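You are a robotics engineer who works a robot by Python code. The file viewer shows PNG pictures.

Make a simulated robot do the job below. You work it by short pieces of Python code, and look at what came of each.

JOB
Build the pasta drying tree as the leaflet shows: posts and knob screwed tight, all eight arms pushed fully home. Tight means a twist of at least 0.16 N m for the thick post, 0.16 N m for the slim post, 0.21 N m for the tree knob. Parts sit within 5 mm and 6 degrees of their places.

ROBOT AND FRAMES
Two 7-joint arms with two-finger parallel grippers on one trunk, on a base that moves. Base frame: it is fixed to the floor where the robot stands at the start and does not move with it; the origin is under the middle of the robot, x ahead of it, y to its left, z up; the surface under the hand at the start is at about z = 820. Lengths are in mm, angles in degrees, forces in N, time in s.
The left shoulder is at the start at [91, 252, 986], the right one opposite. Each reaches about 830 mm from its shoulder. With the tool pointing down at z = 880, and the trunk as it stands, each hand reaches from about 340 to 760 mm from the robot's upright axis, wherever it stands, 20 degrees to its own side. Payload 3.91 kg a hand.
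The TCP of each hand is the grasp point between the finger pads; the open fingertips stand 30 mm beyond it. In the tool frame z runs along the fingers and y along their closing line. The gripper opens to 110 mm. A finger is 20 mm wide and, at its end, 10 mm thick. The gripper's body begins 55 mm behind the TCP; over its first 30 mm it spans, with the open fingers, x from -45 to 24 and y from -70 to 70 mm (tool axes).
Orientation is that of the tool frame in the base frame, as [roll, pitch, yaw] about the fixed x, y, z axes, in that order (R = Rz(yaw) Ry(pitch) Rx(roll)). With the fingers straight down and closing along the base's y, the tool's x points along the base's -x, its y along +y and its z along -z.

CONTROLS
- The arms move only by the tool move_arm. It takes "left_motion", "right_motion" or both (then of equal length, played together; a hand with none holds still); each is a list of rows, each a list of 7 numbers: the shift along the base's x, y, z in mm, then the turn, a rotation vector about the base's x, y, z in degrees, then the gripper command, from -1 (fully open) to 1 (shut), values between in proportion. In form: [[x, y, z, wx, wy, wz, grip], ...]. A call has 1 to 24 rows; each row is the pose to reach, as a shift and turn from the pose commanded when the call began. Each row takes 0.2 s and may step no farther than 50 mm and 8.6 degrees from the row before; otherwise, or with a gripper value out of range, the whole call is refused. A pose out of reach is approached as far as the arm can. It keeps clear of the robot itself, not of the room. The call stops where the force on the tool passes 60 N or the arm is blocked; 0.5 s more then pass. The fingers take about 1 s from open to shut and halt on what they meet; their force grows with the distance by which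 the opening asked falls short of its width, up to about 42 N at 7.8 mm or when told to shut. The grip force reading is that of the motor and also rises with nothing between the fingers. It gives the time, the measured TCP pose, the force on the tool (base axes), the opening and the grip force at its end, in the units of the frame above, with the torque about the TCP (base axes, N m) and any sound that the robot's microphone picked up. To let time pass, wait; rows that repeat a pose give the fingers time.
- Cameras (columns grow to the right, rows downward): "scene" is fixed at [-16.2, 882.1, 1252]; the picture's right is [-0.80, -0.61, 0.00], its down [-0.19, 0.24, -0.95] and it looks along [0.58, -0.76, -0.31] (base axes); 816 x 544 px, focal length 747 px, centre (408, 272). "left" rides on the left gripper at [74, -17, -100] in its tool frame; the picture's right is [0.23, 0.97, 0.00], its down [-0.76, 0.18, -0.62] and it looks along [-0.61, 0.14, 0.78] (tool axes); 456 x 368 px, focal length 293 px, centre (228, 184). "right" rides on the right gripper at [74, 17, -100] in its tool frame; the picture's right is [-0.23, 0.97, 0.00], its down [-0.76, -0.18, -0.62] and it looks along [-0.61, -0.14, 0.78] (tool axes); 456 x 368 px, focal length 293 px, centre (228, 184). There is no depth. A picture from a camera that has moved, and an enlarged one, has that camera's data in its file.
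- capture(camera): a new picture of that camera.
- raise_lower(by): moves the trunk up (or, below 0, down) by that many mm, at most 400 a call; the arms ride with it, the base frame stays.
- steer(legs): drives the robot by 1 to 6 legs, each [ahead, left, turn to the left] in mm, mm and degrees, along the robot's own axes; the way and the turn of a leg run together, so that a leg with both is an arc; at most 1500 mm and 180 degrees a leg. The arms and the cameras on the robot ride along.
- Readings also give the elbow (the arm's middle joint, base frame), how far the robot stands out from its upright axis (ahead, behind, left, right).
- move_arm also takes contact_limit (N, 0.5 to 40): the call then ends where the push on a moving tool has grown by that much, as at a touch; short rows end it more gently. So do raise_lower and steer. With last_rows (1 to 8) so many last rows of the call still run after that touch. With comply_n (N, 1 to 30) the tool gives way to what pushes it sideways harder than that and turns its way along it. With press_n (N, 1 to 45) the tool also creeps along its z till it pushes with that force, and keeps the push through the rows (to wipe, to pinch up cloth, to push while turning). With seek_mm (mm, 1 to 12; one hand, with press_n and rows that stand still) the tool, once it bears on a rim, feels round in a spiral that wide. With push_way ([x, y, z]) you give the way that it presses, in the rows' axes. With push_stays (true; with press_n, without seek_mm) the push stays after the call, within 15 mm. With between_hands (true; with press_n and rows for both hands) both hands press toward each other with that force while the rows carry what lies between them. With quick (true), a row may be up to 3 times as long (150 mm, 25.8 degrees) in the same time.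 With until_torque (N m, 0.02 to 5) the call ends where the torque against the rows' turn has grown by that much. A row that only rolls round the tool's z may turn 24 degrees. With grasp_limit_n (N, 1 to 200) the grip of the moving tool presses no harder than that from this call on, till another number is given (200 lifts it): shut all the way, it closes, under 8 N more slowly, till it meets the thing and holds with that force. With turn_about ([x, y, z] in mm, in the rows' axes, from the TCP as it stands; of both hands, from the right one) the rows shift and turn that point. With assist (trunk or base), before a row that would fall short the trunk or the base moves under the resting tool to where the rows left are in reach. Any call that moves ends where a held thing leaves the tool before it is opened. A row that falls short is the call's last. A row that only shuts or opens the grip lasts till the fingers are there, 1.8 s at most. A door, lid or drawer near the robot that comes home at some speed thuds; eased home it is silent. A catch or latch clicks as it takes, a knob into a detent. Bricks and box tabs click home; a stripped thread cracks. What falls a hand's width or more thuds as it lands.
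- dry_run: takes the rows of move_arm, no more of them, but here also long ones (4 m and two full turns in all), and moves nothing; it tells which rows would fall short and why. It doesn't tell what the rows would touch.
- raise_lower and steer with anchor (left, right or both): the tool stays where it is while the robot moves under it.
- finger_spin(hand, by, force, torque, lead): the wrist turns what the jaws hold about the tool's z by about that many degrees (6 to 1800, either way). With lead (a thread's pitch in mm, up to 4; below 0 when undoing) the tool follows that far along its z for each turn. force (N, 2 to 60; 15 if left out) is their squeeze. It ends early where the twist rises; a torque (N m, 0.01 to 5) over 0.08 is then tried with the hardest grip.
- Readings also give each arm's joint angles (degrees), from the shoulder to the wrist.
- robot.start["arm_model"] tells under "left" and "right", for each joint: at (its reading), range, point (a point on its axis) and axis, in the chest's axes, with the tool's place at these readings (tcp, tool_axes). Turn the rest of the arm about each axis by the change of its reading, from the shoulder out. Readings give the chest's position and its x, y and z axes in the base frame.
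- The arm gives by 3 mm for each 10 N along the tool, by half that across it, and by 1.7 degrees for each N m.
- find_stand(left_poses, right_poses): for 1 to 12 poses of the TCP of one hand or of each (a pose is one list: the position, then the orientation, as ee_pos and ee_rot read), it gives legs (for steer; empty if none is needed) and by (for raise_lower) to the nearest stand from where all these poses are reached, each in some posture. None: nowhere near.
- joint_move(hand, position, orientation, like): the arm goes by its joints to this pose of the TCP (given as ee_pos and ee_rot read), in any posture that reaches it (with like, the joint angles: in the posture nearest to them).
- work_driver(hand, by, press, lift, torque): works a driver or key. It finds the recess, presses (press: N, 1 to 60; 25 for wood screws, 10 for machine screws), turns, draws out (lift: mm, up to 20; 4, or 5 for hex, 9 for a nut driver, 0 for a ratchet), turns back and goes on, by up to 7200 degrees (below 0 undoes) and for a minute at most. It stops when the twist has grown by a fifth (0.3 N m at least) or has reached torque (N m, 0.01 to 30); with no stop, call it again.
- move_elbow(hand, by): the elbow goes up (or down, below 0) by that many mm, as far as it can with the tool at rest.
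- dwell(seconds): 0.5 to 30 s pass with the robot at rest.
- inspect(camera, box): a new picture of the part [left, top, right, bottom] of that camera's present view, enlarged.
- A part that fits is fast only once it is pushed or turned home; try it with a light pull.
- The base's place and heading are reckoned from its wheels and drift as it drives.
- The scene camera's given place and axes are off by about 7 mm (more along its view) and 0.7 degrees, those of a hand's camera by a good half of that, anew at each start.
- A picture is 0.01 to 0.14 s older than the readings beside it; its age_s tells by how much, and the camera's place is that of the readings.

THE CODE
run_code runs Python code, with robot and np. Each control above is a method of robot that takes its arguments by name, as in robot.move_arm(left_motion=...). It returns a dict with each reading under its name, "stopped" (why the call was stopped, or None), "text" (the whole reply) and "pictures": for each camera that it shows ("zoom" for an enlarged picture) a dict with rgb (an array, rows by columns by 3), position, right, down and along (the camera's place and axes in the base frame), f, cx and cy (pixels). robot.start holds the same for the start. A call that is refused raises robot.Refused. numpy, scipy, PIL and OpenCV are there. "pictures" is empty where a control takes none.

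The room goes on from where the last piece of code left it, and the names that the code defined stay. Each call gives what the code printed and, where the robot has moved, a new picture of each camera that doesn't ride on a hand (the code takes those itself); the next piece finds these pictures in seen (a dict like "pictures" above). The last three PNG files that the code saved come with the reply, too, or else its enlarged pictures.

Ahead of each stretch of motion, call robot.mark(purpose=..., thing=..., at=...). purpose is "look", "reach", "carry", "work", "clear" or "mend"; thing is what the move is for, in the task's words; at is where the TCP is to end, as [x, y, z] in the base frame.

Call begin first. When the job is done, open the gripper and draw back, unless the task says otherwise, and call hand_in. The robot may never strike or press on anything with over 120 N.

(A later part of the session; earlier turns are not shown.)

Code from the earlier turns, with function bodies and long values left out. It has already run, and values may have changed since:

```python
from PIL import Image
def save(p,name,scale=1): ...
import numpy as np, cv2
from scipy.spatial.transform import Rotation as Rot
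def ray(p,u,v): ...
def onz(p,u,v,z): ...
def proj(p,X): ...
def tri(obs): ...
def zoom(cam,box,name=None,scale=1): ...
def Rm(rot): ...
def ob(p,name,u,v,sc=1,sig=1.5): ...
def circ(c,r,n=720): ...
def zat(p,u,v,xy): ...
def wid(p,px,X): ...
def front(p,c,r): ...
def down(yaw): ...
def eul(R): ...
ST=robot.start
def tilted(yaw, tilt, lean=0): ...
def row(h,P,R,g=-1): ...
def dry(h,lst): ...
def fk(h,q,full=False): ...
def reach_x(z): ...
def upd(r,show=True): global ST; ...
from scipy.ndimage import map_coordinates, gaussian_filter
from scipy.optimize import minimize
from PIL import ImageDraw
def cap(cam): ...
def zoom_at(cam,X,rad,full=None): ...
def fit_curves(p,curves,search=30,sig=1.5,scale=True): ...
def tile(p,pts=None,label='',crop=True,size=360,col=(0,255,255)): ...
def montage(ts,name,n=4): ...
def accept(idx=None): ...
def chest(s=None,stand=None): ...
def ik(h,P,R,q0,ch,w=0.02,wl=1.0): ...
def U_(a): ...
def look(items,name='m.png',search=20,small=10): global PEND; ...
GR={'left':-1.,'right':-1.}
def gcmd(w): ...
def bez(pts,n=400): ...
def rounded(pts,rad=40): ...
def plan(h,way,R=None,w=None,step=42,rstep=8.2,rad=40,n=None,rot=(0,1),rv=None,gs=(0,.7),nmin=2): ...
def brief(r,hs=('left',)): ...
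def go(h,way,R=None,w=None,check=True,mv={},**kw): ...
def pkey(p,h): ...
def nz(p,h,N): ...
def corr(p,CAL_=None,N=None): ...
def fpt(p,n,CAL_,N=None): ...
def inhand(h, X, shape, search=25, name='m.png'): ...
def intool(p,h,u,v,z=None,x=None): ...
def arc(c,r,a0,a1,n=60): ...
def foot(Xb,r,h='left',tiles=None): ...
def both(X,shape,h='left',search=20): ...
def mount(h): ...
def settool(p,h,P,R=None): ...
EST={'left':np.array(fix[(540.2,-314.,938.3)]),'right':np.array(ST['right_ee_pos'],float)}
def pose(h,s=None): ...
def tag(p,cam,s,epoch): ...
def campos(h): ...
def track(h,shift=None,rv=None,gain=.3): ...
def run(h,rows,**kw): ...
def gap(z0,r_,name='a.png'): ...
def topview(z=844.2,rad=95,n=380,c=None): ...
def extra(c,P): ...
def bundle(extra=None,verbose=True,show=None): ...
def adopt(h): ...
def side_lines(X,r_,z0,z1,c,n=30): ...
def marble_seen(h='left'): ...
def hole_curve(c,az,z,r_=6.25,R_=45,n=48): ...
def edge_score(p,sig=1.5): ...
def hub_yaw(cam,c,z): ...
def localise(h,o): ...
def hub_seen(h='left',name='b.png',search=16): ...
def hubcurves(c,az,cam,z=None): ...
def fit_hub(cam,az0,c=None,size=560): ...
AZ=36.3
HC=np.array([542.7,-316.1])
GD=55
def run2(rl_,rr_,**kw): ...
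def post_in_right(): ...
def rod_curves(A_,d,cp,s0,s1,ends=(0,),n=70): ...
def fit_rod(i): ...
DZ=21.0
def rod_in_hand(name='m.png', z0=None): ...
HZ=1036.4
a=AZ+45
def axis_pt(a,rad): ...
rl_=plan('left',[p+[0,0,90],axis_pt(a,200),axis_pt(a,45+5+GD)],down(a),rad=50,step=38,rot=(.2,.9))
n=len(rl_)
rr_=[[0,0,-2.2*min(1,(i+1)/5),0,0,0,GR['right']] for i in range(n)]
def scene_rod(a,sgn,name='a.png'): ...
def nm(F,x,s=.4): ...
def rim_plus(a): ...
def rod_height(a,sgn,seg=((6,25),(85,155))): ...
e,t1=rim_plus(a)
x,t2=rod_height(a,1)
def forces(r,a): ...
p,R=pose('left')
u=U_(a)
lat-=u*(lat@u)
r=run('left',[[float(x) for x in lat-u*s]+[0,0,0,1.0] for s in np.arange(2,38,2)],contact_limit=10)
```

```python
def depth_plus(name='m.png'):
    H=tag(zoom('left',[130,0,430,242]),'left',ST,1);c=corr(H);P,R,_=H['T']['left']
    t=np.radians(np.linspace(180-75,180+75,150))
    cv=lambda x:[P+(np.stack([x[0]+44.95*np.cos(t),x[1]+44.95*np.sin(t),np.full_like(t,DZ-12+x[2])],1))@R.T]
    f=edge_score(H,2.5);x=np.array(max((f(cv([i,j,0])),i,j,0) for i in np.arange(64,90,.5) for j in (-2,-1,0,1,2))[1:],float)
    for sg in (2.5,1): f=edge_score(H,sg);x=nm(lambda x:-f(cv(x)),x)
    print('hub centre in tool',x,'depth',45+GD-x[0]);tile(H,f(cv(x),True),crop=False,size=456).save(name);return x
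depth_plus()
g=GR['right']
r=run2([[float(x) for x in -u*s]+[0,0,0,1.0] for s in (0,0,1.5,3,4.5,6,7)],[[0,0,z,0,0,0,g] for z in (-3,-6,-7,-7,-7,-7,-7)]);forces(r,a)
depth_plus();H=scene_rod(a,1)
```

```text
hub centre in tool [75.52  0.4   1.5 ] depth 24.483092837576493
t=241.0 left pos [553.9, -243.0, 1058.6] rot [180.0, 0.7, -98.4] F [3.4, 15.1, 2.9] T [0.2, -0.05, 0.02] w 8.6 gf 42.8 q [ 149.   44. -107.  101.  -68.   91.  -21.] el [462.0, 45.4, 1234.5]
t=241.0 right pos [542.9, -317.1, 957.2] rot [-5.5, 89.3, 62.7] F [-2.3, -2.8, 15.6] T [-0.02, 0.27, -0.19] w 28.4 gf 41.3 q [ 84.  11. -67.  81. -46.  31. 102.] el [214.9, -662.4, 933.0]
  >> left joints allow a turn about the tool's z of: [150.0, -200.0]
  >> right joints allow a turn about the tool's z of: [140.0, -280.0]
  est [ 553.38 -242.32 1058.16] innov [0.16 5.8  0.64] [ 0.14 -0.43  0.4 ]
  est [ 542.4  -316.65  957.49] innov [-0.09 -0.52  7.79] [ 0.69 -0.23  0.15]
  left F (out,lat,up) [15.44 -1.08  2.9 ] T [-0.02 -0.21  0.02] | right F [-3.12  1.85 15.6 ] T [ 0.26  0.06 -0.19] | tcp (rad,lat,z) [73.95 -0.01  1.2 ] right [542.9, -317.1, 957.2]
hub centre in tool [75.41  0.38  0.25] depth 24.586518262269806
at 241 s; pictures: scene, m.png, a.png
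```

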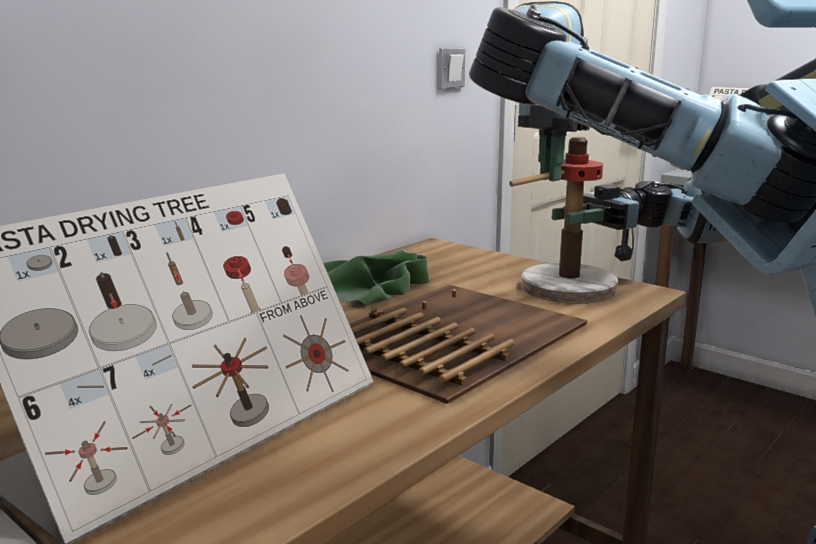

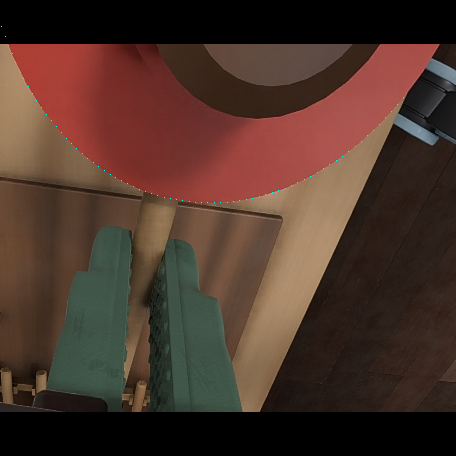

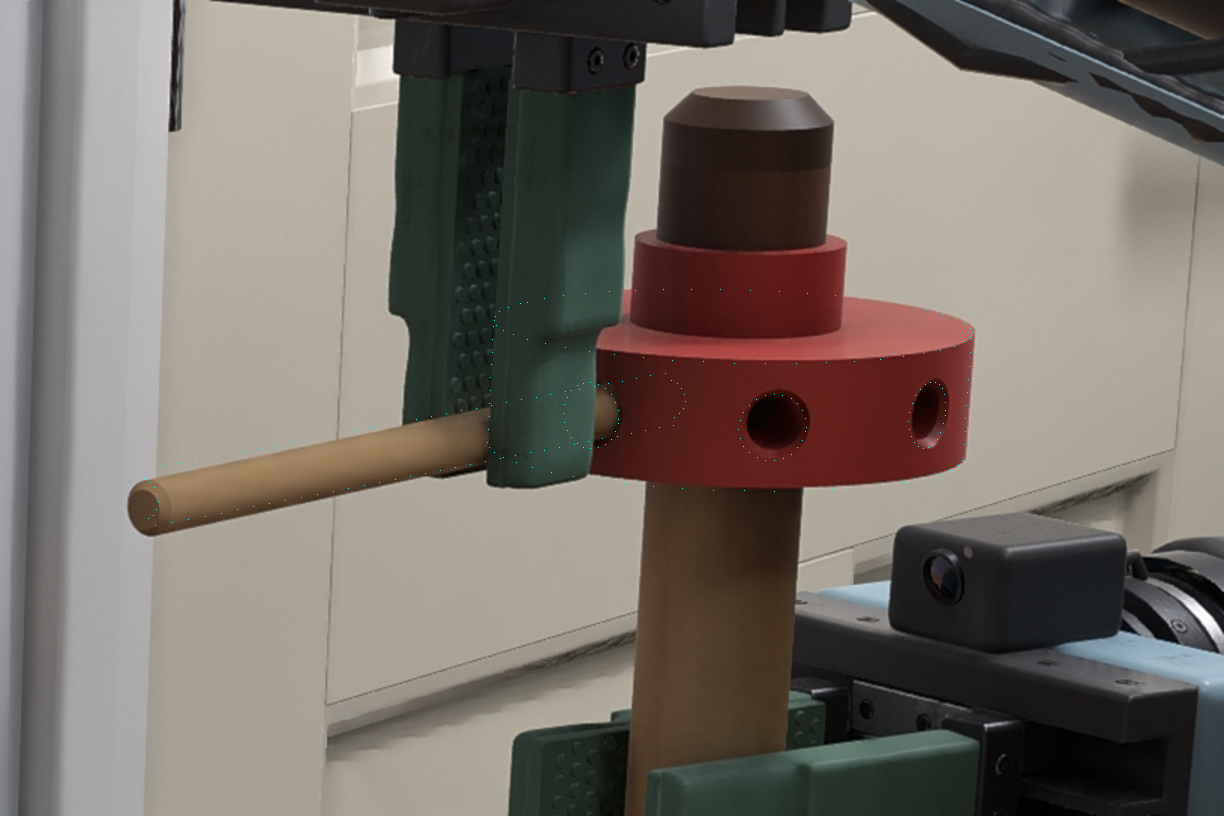

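```python
LF=zoom('scene',[250,308,386,398],'b.png',2)
r=run('left',[[float(x) for x in u*s]+[0,0,0,1.0] for s in (4,8,11,12.5)]);forces(r,a)
depth_plus();H=scene_rod(a,1)
```

```text
t=242.6 left pos [555.2, -236.8, 1057.5] rot [179.9, 0.2, -98.9] F [-0.9, -0.3, -2.3] T [0.06, -0.01, -0.06] w 8.6 gf 41.8 q [ 149.   45. -107.  102.  -69.   91.  -22.] el [457.6, 54.4, 1233.0]
  >> left joints allow a turn about the tool's z of: [150.0, -200.0]
  est [ 555.21 -236.88 1057.96] innov [-0.17 -6.91 -0.66] [-0.48  0.17 -0.5 ]
  left F (out,lat,up) [-0.43  0.84 -2.3 ] T [-0.   -0.06 -0.06] | right F [ 1.15 -0.94 15.  ] T [ 0.1   0.12 -0.04] | tcp (rad,lat,z) [80.28 -0.36  0.1 ] right [542.3, -315.2, 955.8]
hub centre in tool [79.74 -0.03  0.78] depth 20.262611872768588
at 243 s; pictures: scene, b.png, m.png, a.png
```

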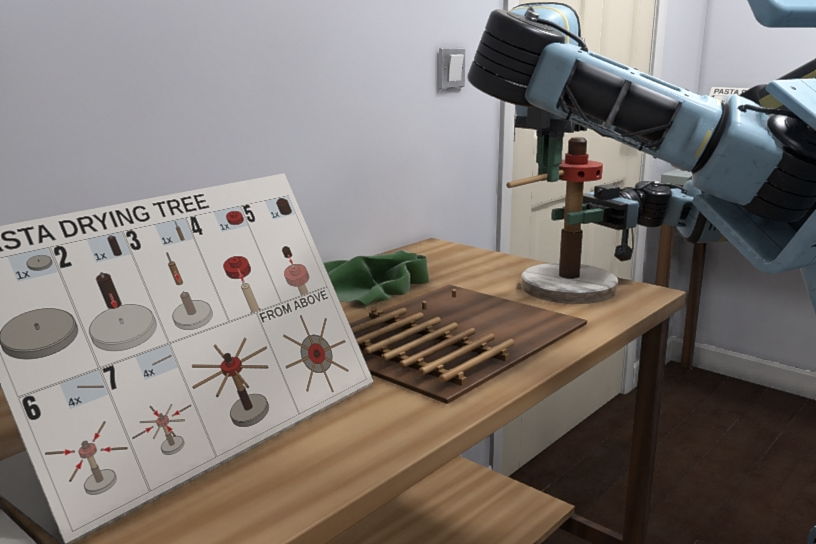

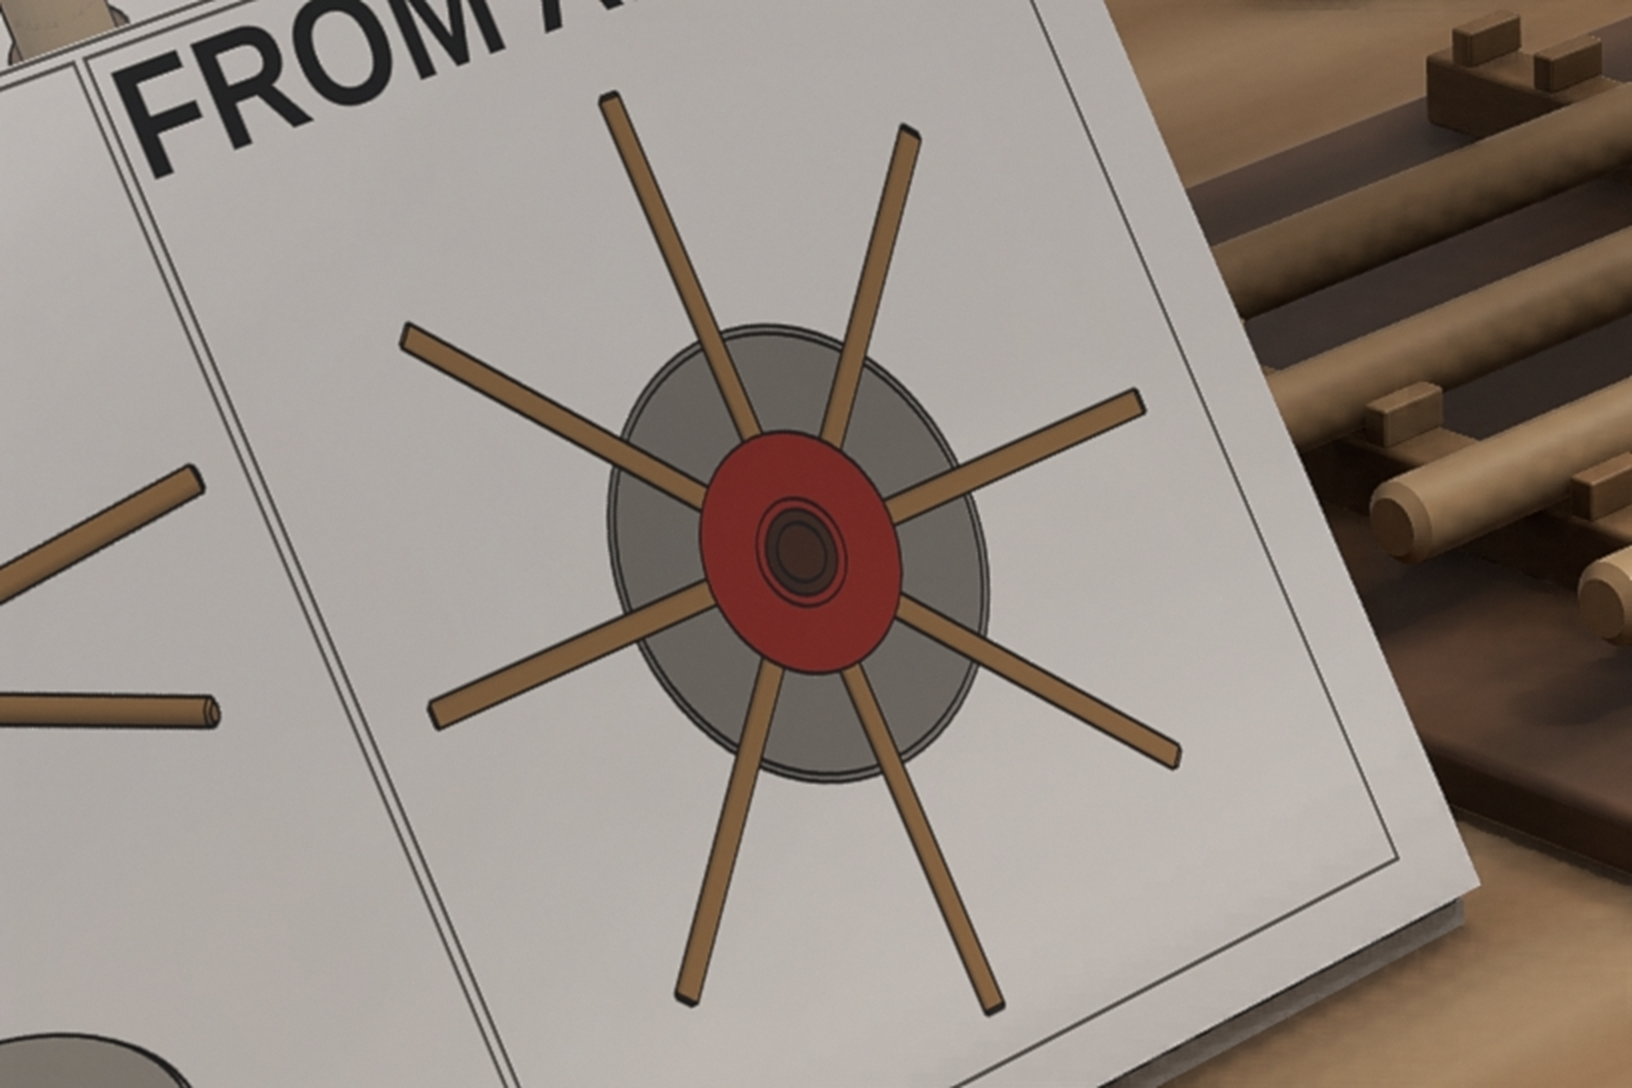

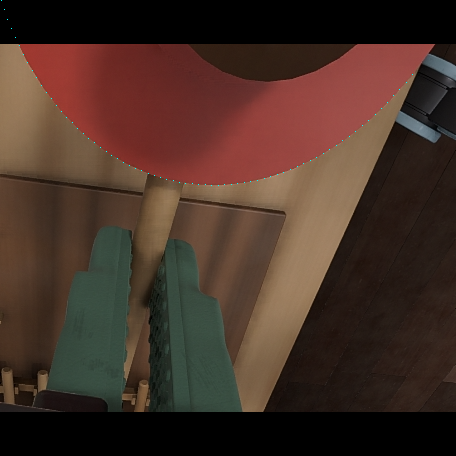

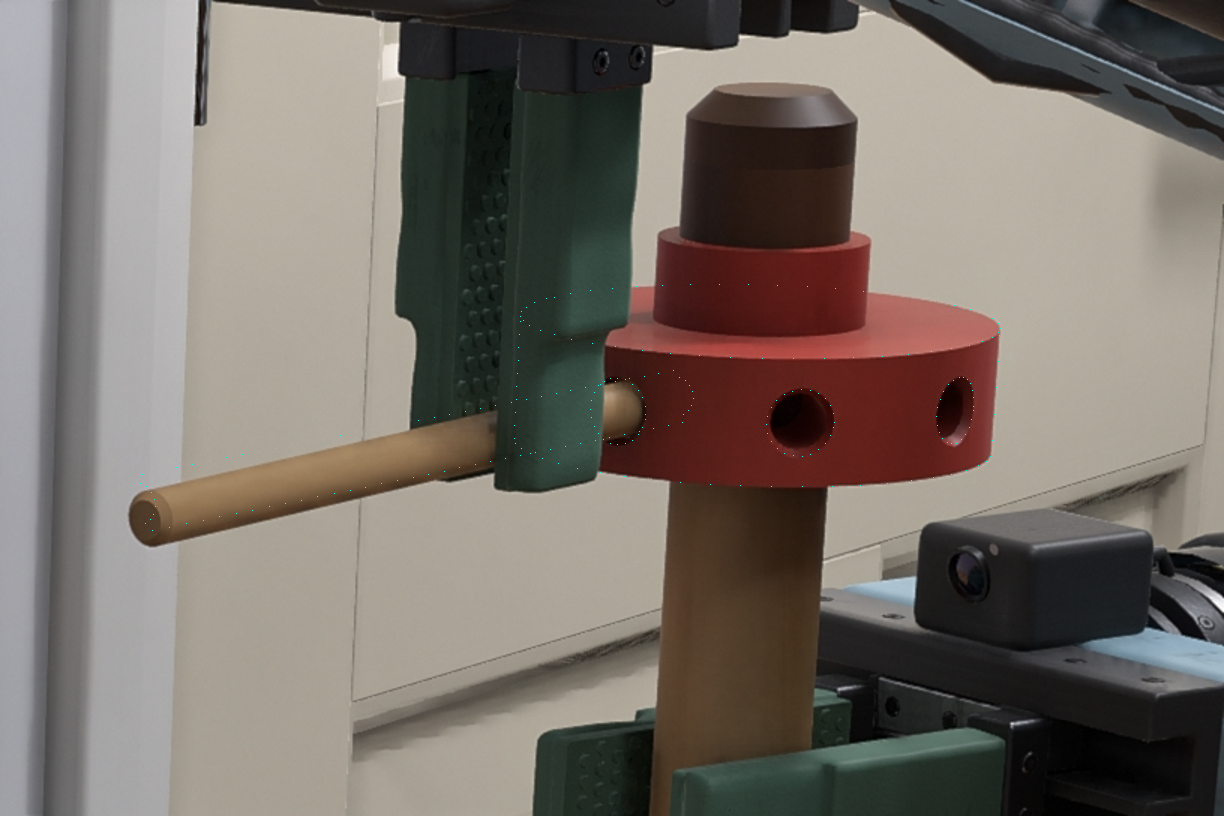

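```python
def on_plane(c,uv,a):
    o,d=ray(c,*uv);n=U_(a+90);X=o+d*((np.r_[HC,0]-o)@n)/(d@n);return np.array([(X-np.r_[HC,0])@U_(a),X[2]])
print('tail now (radius,z)',on_plane(corr(H),(144.5/1.5,519/1.5),a))
xh,th=fit_hub('scene',AZ)
x,t2=rod_height(a,1,seg=((85,115),(120,155)));t2.save('a.png')
# tip in the hand, from the earlier in-hand picture (same box)
Hh=tag(zoom('left',[150,0,330,145]),'left',ST,1);k=456/600
print('tip face centre in tool',intool(Hh,'left',355*k,128*k-44,DZ))
# leaflet: rectify the top view and read radii
tips=np.array([(608,94),(910,128),(1141,401),(1178,757),(995,1012),(686,1002),(433,716),(404,335)])/2
dst=np.array([[500+400*np.sin(t),500-400*np.cos(t)] for t in np.radians(np.arange(8)*45)])
Hm,_=cv2.findHomography(tips-.5,dst);W_=cv2.warpPerspective(LF['rgb'].astype(np.uint8),Hm,(1000,1000),flags=cv2.INTER_CUBIC).astype(float)
rr=np.arange(20,430,.25)
for nm_,an in (('between',np.arange(8)*45+22.5),('along',np.arange(8)*45)):
    pr=np.mean([map_coordinates(W_[...,0],[500-rr*np.cos(t),500+rr*np.sin(t)],order=1) for t in np.radians(an)],0)
    from scipy.signal import find_peaks
    pk=rr[find_peaks(-pr,prominence=12)[0]];print(nm_,pk)
```

```text
tail now (radius,z) [ 184.43 1034.66]
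scene hub lateral -0.23 -> [ 542.91 -316.  ] z 1036.34 az 36.86
rod height offset, pitch [-0.96 -1.13] z at grip 1036.0021140065396
tip face centre in tool [55.8  -0.17 21.  ]
between [ 24.5   44.25  99.75 182.   188.25]
along [ 24.  44. 100. 399.]
at 243 s; pictures: a.png
```

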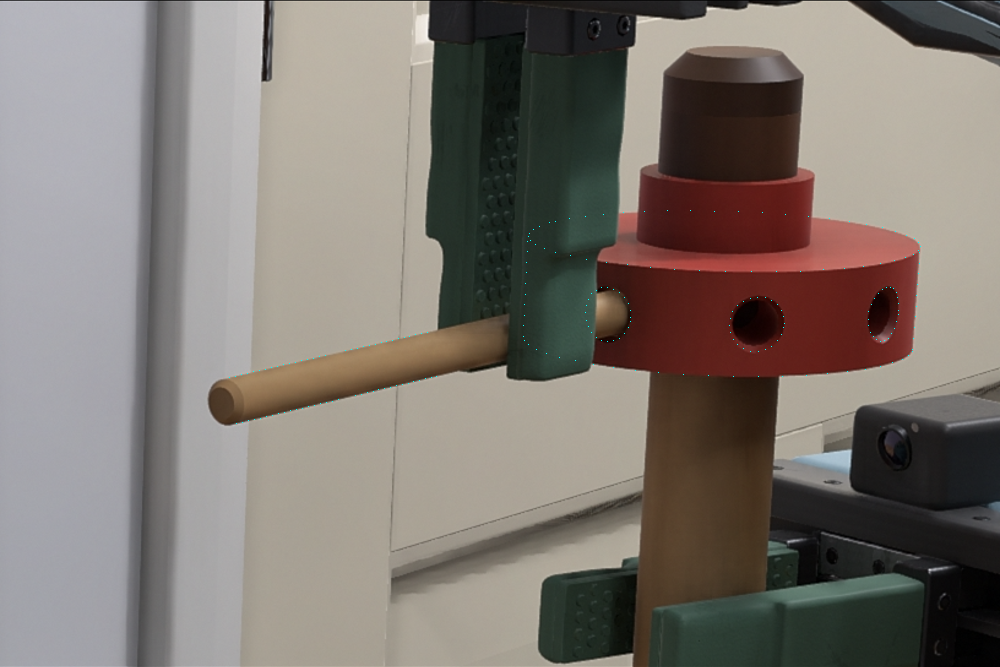

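```python
AZ=36.8;a=AZ+45;u=U_(a);v=U_(a+90)
robot.mark(purpose='work',thing='arm 1',at=[float(x) for x in axis_pt(a,75)])
rv=-v*1.0+np.array([0,0,.5])
sh=v*.6+[0,0,-.6]
r=run('left',[[float(x) for x in list(sh-u*s)+list(rv)]+[1.0] for s in (1.5,3,3,3)]);forces(r,a)
depth_plus();x,t2=rod_height(a,1,seg=((85,115),(120,155)))
```

```text
t=243.5 left pos [554.3, -238.1, 1058.2] rot [180.0, 0.9, -98.4] F [-0.9, -0.7, -0.1] T [-0.01, 0.01, -0.04] w 8.6 gf 41.7 q [ 149.   45. -107.  102.  -69.   92.  -21.] el [457.1, 51.6, 1233.9]
  >> left_mean force: [0.08, 0.13, 0.0]
  >> right_mean force: [-0.06, 1.07, 15.23]
  >> left joints allow a turn about the tool's z of: [150.0, -200.0]
  est [ 554.14 -239.35 1057.67] innov [-0.16  1.35  1.03] [-0.31 -0.06 -0.  ]
  left F (out,lat,up) [ 0.14 -0.06  0.  ] T [ 0.01  0.01 -0.04] | right F [ 1.05  0.21 15.23] T [ 0.11  0.11 -0.02] | tcp (rad,lat,z) [78.86 -0.36  0.8 ] right [542.3, -315.2, 955.8]
hub centre in tool [77.76  0.43 -0.72] depth 22.235597877251166
rod height offset, pitch [-0.47 -1.22] z at grip 1036.2034112108154
at 244 s; pictures: scene, m.png
```

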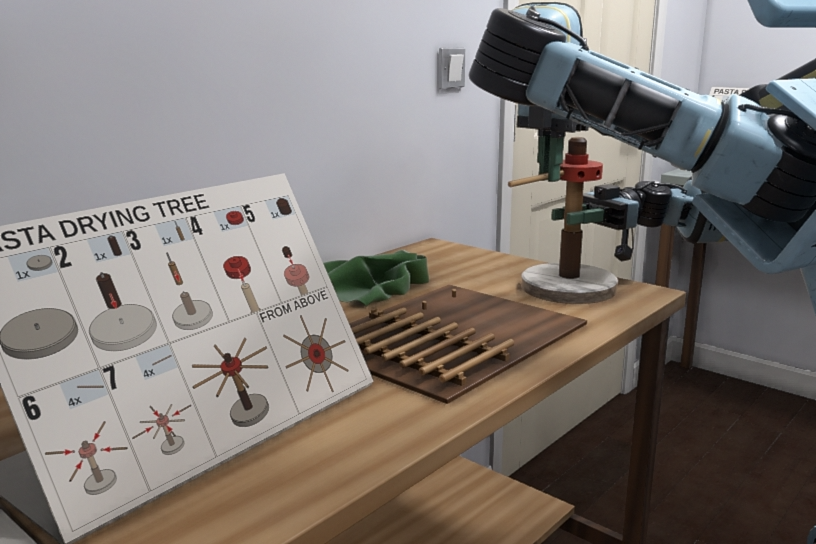

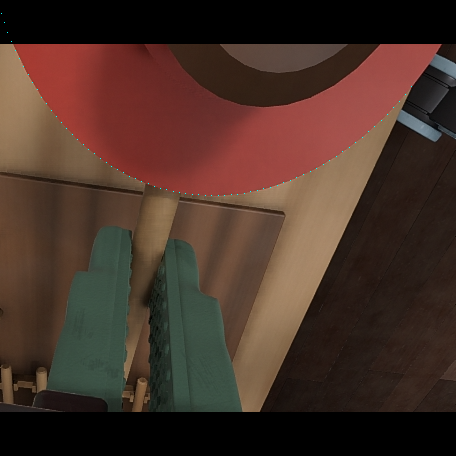

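```python
g=GR['right']
fr=np.array([.12,.25,.4,.55,.7,.85,1,1,1,1])
rl_=[[float(x) for x in -u*(2+12*f)]+[0,0,0,1.0] for f in fr]
rr_=[[float(x) for x in u*5*f+np.array([0,0,-4*f])]+[0,0,float(-.3*f),g] for f in fr]
r=run2(rl_,rr_);forces(r,a)
depth_plus();xh,th=fit_hub('scene',AZ);H=scene_rod(a,1)
```

```text
t=245.6 left pos [552.2, -245.5, 1056.3] rot [179.9, 2.2, -98.0] F [3.4, 19.7, 0.5] T [0.47, -0.1, 0.02] w 8.6 gf 41.8 q [ 149.   43. -107.  101.  -69.   92.  -20.] el [463.2, 41.6, 1233.6]
t=245.6 right pos [542.4, -315.4, 955.7] rot [-11.3, 89.1, 56.8] F [-7.8, -11.4, 23.2] T [0.04, 0.21, -0.14] w 28.4 gf 41.6 q [ 84.  10. -67.  80. -46.  31. 102.] el [213.3, -662.9, 933.5]
  >> left_mean force: [3.15, 20.78, 0.46]
  >> right_mean force: [-7.56, -11.13, 22.76]
  >> left joints allow a turn about the tool's z of: [150.0, -200.0]
  >> right joints allow a turn about the tool's z of: [140.0, -280.0]
  est [ 552.26 -245.33 1057.43] innov [ 0.38  7.88 -0.79] [ 1.14 -0.12  0.4 ]
  est [ 542.87 -315.3   956.21] innov [-0.83 -3.6   2.72] [ 0.13 -0.17  0.2 ]
  left F (out,lat,up) [21.02 -0.15  0.46] T [-0.03 -0.48  0.02] | right F [-12.09   5.9   22.76] T [ 0.21 -0.01 -0.14] | tcp (rad,lat,z) [71.23  0.67 -1.1 ] right [542.4, -315.4, 955.7]
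hub centre in tool [72.65  0.45 -2.61] depth 27.35305828809416
scene hub lateral 0.01 -> [ 542.69 -316.1 ] z 1036.47 az 36.53
at 246 s; pictures: scene, m.png, a.png
```

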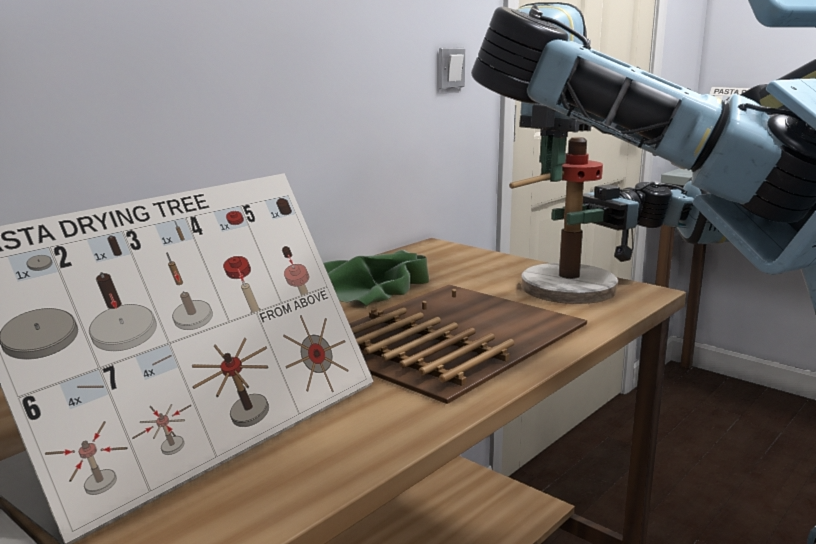

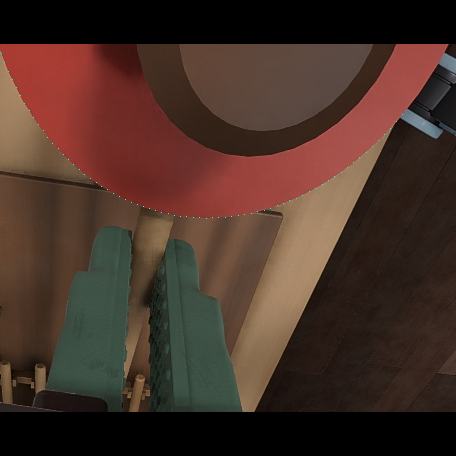

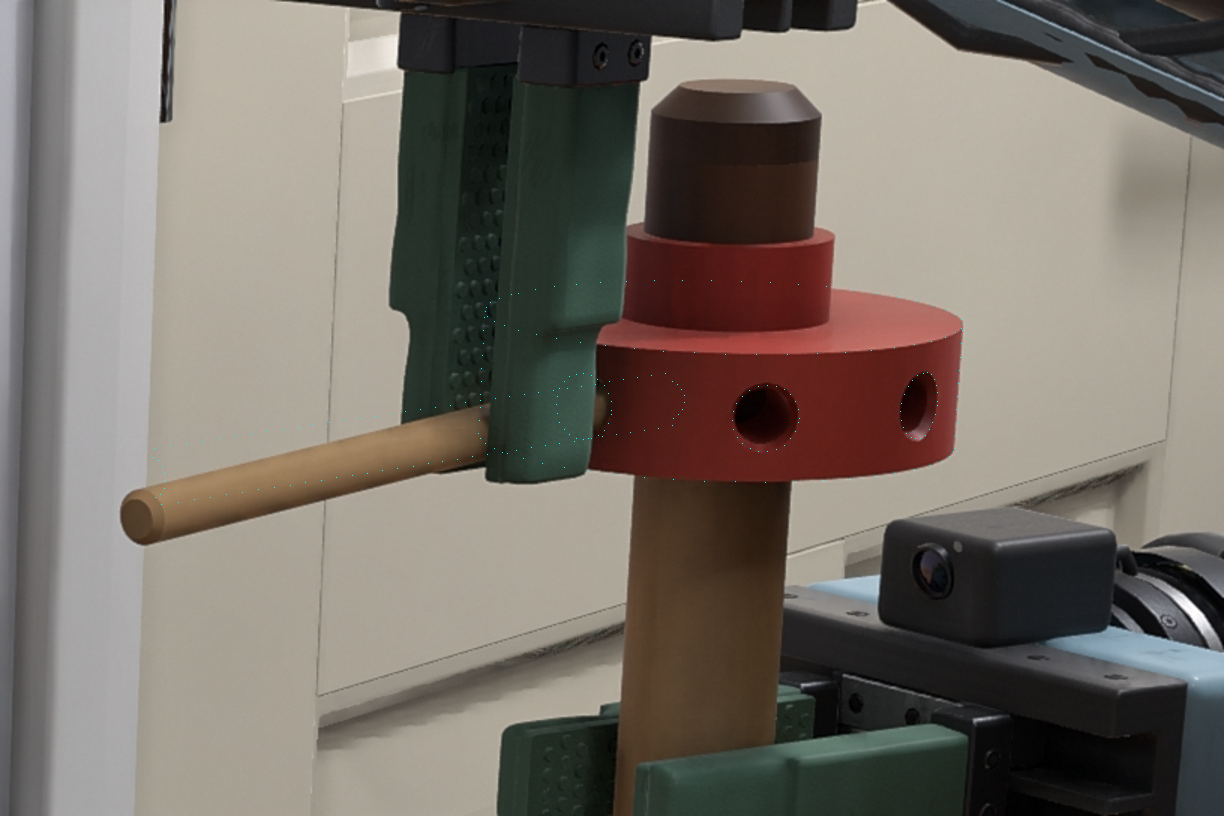

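```python
print('tail now (radius,z)',on_plane(corr(H),(137/1.5,517/1.5),36.53+45))
fr=np.array([.35,.7,1,1,1])
rl_=[[float(x) for x in u*7.5*f]+[0,0,0,1.0] for f in fr]
rr_=[[float(x) for x in -u*5*f]+[0,0,0,g] for f in fr]
r=run2(rl_,rr_);forces(r,a);depth_plus()
Fo=np.array(r['left_mean force'])@u
s=(Fo+2.2)/2.2;print('pull by',s)
if s>0.3:
    r=run('left',[[float(x) for x in u*s]+[0,0,0,1.0]]*3);forces(r,a);depth_plus()
H=scene_rod(a,1)
```

```text
tail now (radius,z) [ 177.86 1033.34]
t=246.7 left pos [554.9, -244.5, 1057.0] rot [179.9, 1.3, -98.3] F [0.5, 3.2, -2.1] T [0.16, -0.04, -0.01] w 8.6 gf 42.3 q [ 148.   44. -107.  101.  -69.   92.  -21.] el [462.3, 46.0, 1232.4]
t=246.7 right pos [542.4, -315.2, 955.7] rot [-11.6, 89.0, 56.5] F [-1.3, -0.6, 21.8] T [0.0, 0.1, -0.09] w 28.4 gf 41.2 q [ 84.  10. -67.  80. -46.  31. 102.] el [213.3, -662.9, 933.5]
  >> left_mean force: [0.4, 3.26, -2.15]
  >> right_mean force: [-1.18, -0.02, 21.52]
  >> left joints allow a turn about the tool's z of: [150.0, -200.0]
  >> right joints allow a turn about the tool's z of: [140.0, -280.0]
  est [ 553.54 -244.33 1057.22] innov [ 0.69 -6.42 -0.7 ] [-0.89  0.13 -0.3 ]
  est [ 542.19 -315.14  956.22] innov [0.1  5.11 0.03] [ 0.15 -0.14  0.1 ]
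  left F (out,lat,up) [ 3.28  0.07 -2.15] T [-0.02 -0.16 -0.01] | right F [-0.19  1.17 21.52] T [ 0.1   0.01 -0.09] | tcp (rad,lat,z) [72.61 -1.86 -0.4 ] right [542.4, -315.2, 955.7]
hub centre in tool [72.5  0.4 -1.5] depth 27.498525234130753
pull by 2.492600948291635
t=247.4 left pos [554.7, -244.0, 1057.4] rot [180.0, 1.2, -98.2] F [0.1, -0.6, -4.0] T [0.18, -0.02, 0.03] w 8.6 gf 42.7 q [ 149.   44. -107.  102.  -69.   92.  -21.] el [462.8, 44.8, 1232.7]
  >> left_mean force: [0.69, -0.99, -3.91]
  >> right_mean force: [-1.33, 0.91, 21.95]
  >> left joints allow a turn about the tool's z of: [150.0, -200.0]
  est [ 553.75 -243.99 1057.24] innov [-0.46 -2.13  0.05] [-0.11 -0.08  0.1 ]
  left F (out,lat,up) [-0.88 -0.82 -3.91] T [ 0.01 -0.18  0.03] | right F [ 0.71  1.45 21.95] T [ 0.09  0.04 -0.06] | tcp (rad,lat,z) [73.07 -1.59  0.  ] right [542.3, -315.1, 955.7]
hub centre in tool [72.67  0.35 -1.21] depth 27.33013173041877
at 247 s; pictures: scene, m.png, a.png
```

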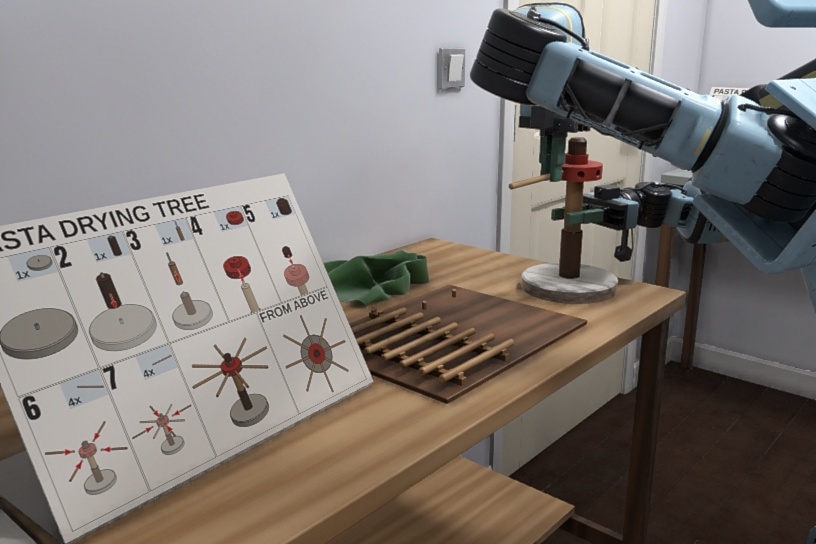

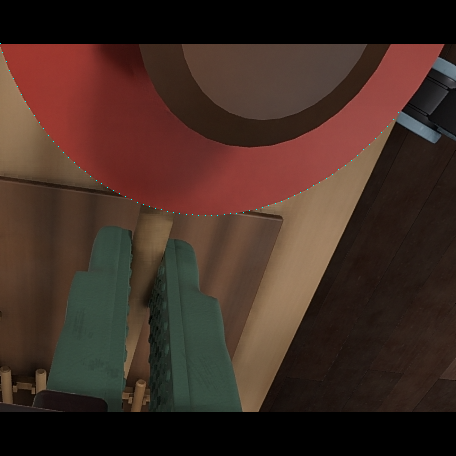

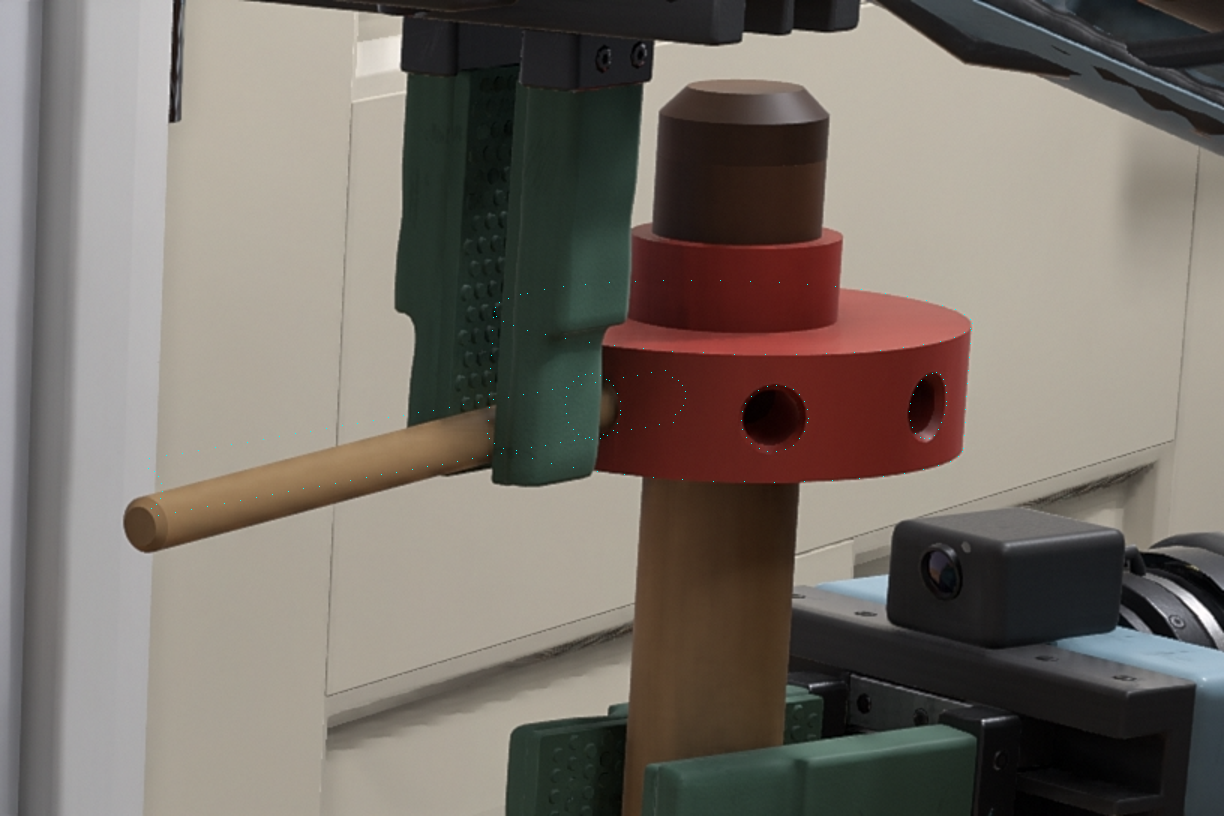

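```python
robot.mark(purpose='clear',thing='arm 1',at=[float(x) for x in axis_pt(a,73)])
r=run('left',[[float(x) for x in -u*1.5+np.array([0,0,-1.])]+[0,0,0,1.0],[float(x) for x in -u*1.5+np.array([0,0,-1.])]+[0,0,0,gcmd(26)]]);forces(r,a);track('left')
def arm_pic(a,name='a.png'):
    t0=np.r_[HC,HZ]+20*U_(a);H=zoom_at('scene',t0+70*U_(a),60);c=corr(H);f=edge_score(H)
    tt=np.linspace(0,2*np.pi,40);face=t0+160*U_(a)+3.5*(np.outer(np.cos(tt),U_(a+90))+np.outer(np.sin(tt),[0,0,1]))
    q=f(rod_curves(t0,U_(a),c['position'],25,158,ends=())+[face]+hubcurves(HC,AZ,c['position']),True)
    im=Image.fromarray(H['rgb'].astype(np.uint8)).resize((1224,816),Image.BICUBIC);dr=ImageDraw.Draw(im)
    for x in q[::2]*1.5: dr.point(tuple(x),fill=(0,255,255))
    im.save(name);return H
xh,th=fit_hub('scene',AZ);AZ+=xh[2];a=AZ+45
H=arm_pic(a)
Hs=[zoom_at('scene',np.r_[HC,HZ],40) for _ in range(6)];c=corr(Hs[0]);im=np.mean([h_['rgb'] for h_ in Hs],0)
m=proj(c,np.r_[HC,HZ]+45*U_(AZ+90));x0,y0=int(m[0]-30),int(m[1]-30)
cr=np.clip((im[y0:y0+60,x0:x0+60,0]/70)**.6*255,0,255).astype(np.uint8);I=Image.fromarray(cr).resize((720,720),Image.BICUBIC).convert('RGB');dr=ImageDraw.Draw(I)
tt=np.linspace(0,2*np.pi,60)
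for dep,col in ((20,(255,0,0)),(25,(0,255,0)),(30,(0,160,255))):
    for q in proj(c,np.r_[HC,HZ]+(45-dep)*U_(AZ+90)+5.25*(np.outer(np.cos(tt),U_(AZ+180))+np.outer(np.sin(tt),[0,0,1]))): dr.point(tuple((q-[x0,y0])*12),fill=col)
I.save('b.png')
```

```text
t=248.7 left pos [553.6, -244.4, 1055.2] rot [-179.9, 1.2, -98.2] F [0.4, 0.3, -0.7] T [0.02, 0.01, -0.04] w 25.6 gf 0.0 q [ 148.   44. -107.  102.  -69.   92.  -20.] el [461.7, 47.0, 1231.3]
  >> left joints allow a turn about the tool's z of: [150.0, -200.0]
  est [ 553.35 -245.22 1056.04] innov [-0.62  0.83 -0.66] [-0.07 -0.14  0.05]
  left F (out,lat,up) [ 0.35 -0.35 -0.7 ] T [ 0.01 -0.02 -0.04] | right F [ 0.11  2.04 22.8 ] T [ 0.13  0.03 -0.04] | tcp (rad,lat,z) [72.52 -0.56 -2.2 ] right [542.4, -315.1, 955.6]
scene hub lateral -0.03 -> [ 542.73 -316.09] z 1036.27 az 36.38
at 249 s; pictures: scene, a.png, b.png
```

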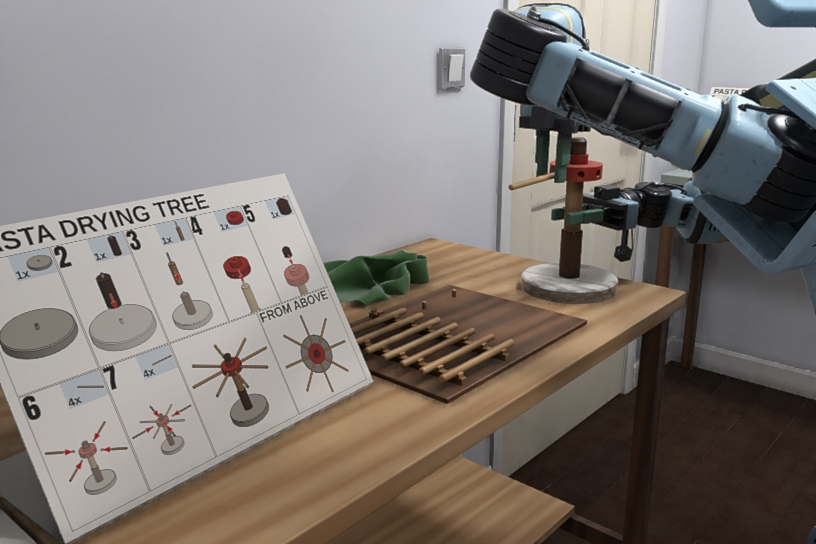

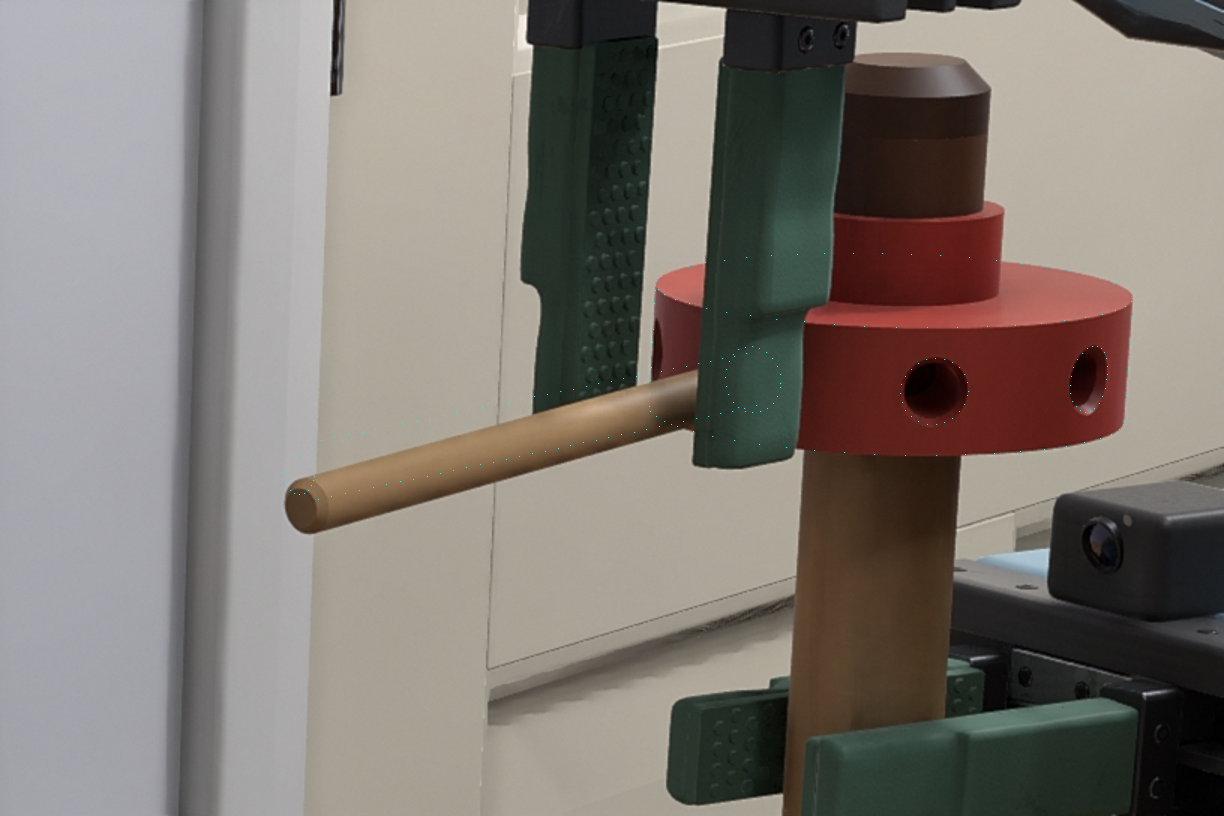

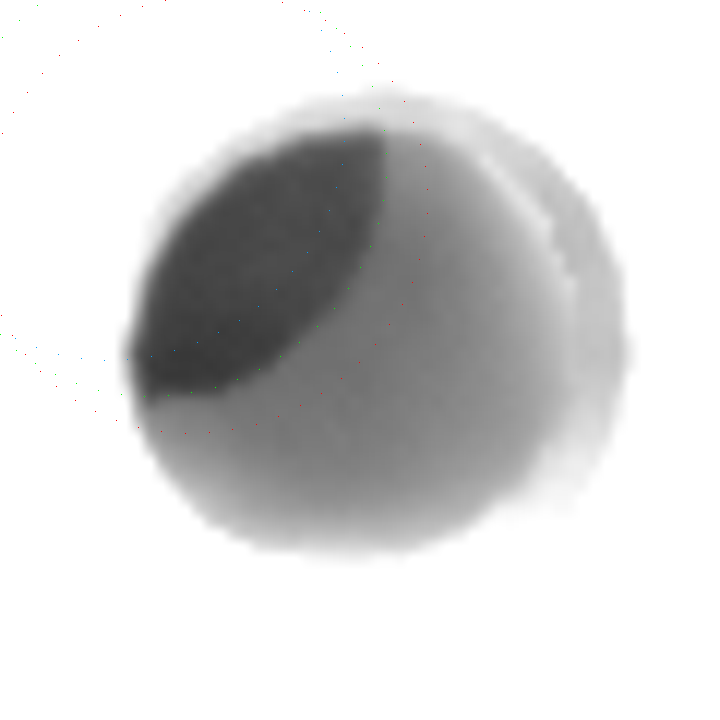

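```python
print('tail free',on_plane(corr(H),(301/1.5,508/1.5),a))
u=U_(a);v=U_(a+90)
robot.mark(purpose='work',thing='arm 1',at=[float(x) for x in axis_pt(a,74)])
p,R=pose('left');rv=np.degrees(Rot.from_matrix(down(a+.3)@R.T).as_rotvec());print(rv)
sh=u*1.0+v*.2+[0,0,.7]
r=run('left',[[float(x) for x in list(sh)+list(rv)]+[gcmd(18)],[float(x) for x in list(sh)+list(rv)]+[1.0]]);forces(r,a);d0=depth_plus()
r=run('left',[[float(x) for x in u*1.5]+[0,0,0,1.0]]*3);forces(r,a);d1=depth_plus()
```

```text
tail free [ 178.89 1030.24]
[-1.17  0.27 -0.12]
t=249.5 left pos [552.7, -243.2, 1057.7] rot [-179.8, -0.1, -98.3] F [-1.4, -0.5, 0.7] T [0.05, 0.02, 0.01] w 8.4 gf 42.0 q [ 148.   45. -106.  102.  -69.   91.  -21.] el [462.9, 53.5, 1231.6]
  >> left joints allow a turn about the tool's z of: [150.0, -200.0]
  est [ 552.95 -243.5  1056.57] innov [0.26 0.4  0.99] [-0.13 -0.18  0.02]
  left F (out,lat,up) [-0.7   1.31  0.7 ] T [ 0.03 -0.05  0.01] | right F [ 0.38 -1.16 20.6 ] T [0.07 0.09 0.16] | tcp (rad,lat,z) [73.58  1.04  0.3 ] right [542.4, -315.1, 955.6]
hub centre in tool [72.32  0.43  0.28] depth 27.679749278125414
t=250.1 left pos [552.8, -242.9, 1057.6] rot [-179.9, -0.1, -98.5] F [-0.4, -2.8, 0.3] T [-0.01, -0.01, -0.05] w 8.4 gf 42.1 q [ 148.   45. -106.  102.  -69.   91.  -21.] el [461.0, 51.2, 1231.3]
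  >> left_mean force: [-1.03, -3.27, 0.12]
  >> right_mean force: [2.67, 2.05, 20.94]
  >> left joints allow a turn about the tool's z of: [150.0, -200.0]
  est [ 553.19 -242.26 1056.77] innov [ 0.05 -0.8   0.64] [-0.05  0.01 -0.19]
  left F (out,lat,up) [-3.39  0.53  0.12] T [-0.01  0.01 -0.05] | right F [ 2.43 -2.33 20.94] T [0.04 0.04 0.17] | tcp (rad,lat,z) [73.89  0.99  0.2 ] right [542.4, -315.0, 955.6]
hub centre in tool [72.37  0.46  0.37] depth 27.62873261226241
at 250 s; pictures: scene, m.png
```

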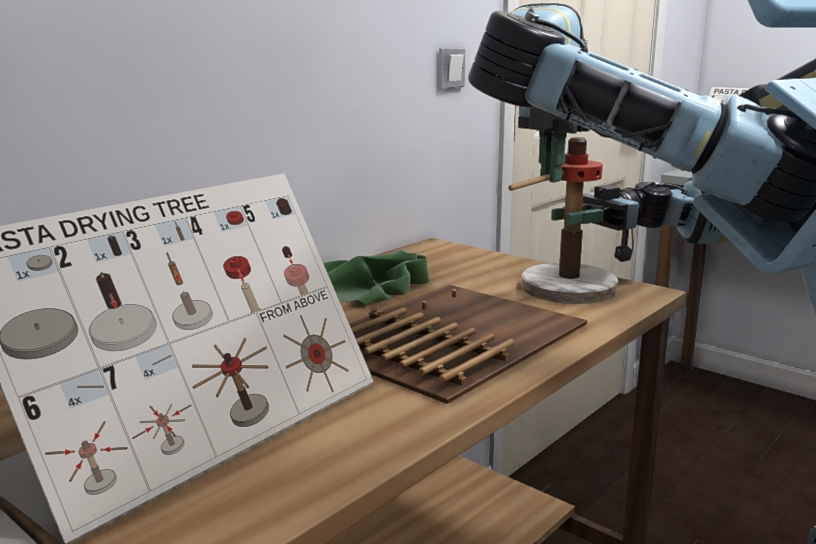

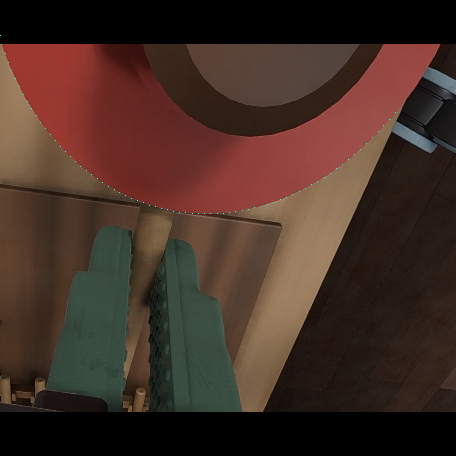

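```python
def arm_pose(a,seg=(75,156),name=None,z_only=True):
    # pitch of a seated arm from the scene camera (pivot inside the hole)
    piv=np.r_[HC,HZ]+32*U_(a);H=zoom_at('scene',piv+75*U_(a),60);cp=corr(H)['position']
    def cv(x):
        d=U_(a)+np.array([0,0,np.radians(x[0])]);return rod_curves(piv-12*d+[0,0,x[1]],d,cp,*seg,ends=())
    f=edge_score(H,2);x=np.array([max((f(cv([i,0])),i) for i in np.arange(-4,4.1,.2))[1],0])
    for sg in (2,1): f=edge_score(H,sg);x=nm(lambda x:-f(cv(x)),x,.2)
    print('arm',round(a,1),'pitch, offset',x,'tail dz',round(np.radians(x[0])*148+x[1],1))
    t=tile(H,f(cv(x),True),crop=False,size=816).crop((0,136,816,680))
    if name: t.save(name)
    return x
x=arm_pose(a)
ang=-x[0];print(ang)
rows=[[float(q) for q in list(-u*3.5+np.array([0,0,np.radians(ang)*41*f])-u*np.radians(ang)*21*f)+list(-v*ang*f)]+[1.0] for f in (.3,.7,1,1,1)]
r=run('left',rows);forces(r,a);depth_plus();x=arm_pose(a,name='a.png')
```

```text
arm 81.4 pitch, offset [-2.67  0.18] tail dz -6.7
2.672669458389281
t=251.2 left pos [553.6, -244.0, 1057.4] rot [179.9, 2.4, -98.4] F [0.4, 3.0, 2.1] T [-0.01, 0.03, 0.01] w 8.4 gf 42.1 q [ 149.   43. -106.  101.  -69.   93.  -20.] el [464.4, 42.0, 1233.5]
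  >> left_mean force: [0.36, 3.07, 1.18]
  >> right_mean force: [2.09, 0.54, 20.06]
  >> left joints allow a turn about the tool's z of: [150.0, -200.0]
  est [ 552.91 -244.32 1058.39] innov [ 1.29  2.36 -0.95] [-0.16  0.24  0.01]
  left F (out,lat,up) [3.09 0.1  1.18] T [0.03 0.01 0.01] | right F [ 0.85 -1.99 20.06] T [ 0.05 -0.1   0.14] | tcp (rad,lat,z) [72.92  0.03  0.  ] right [542.3, -315.2, 955.6]
hub centre in tool [72.49  0.41 -1.32] depth 27.511324931820894
arm 81.4 pitch, offset [-0.03  0.23] tail dz 0.2
at 251 s; pictures: scene, m.png, a.png
```

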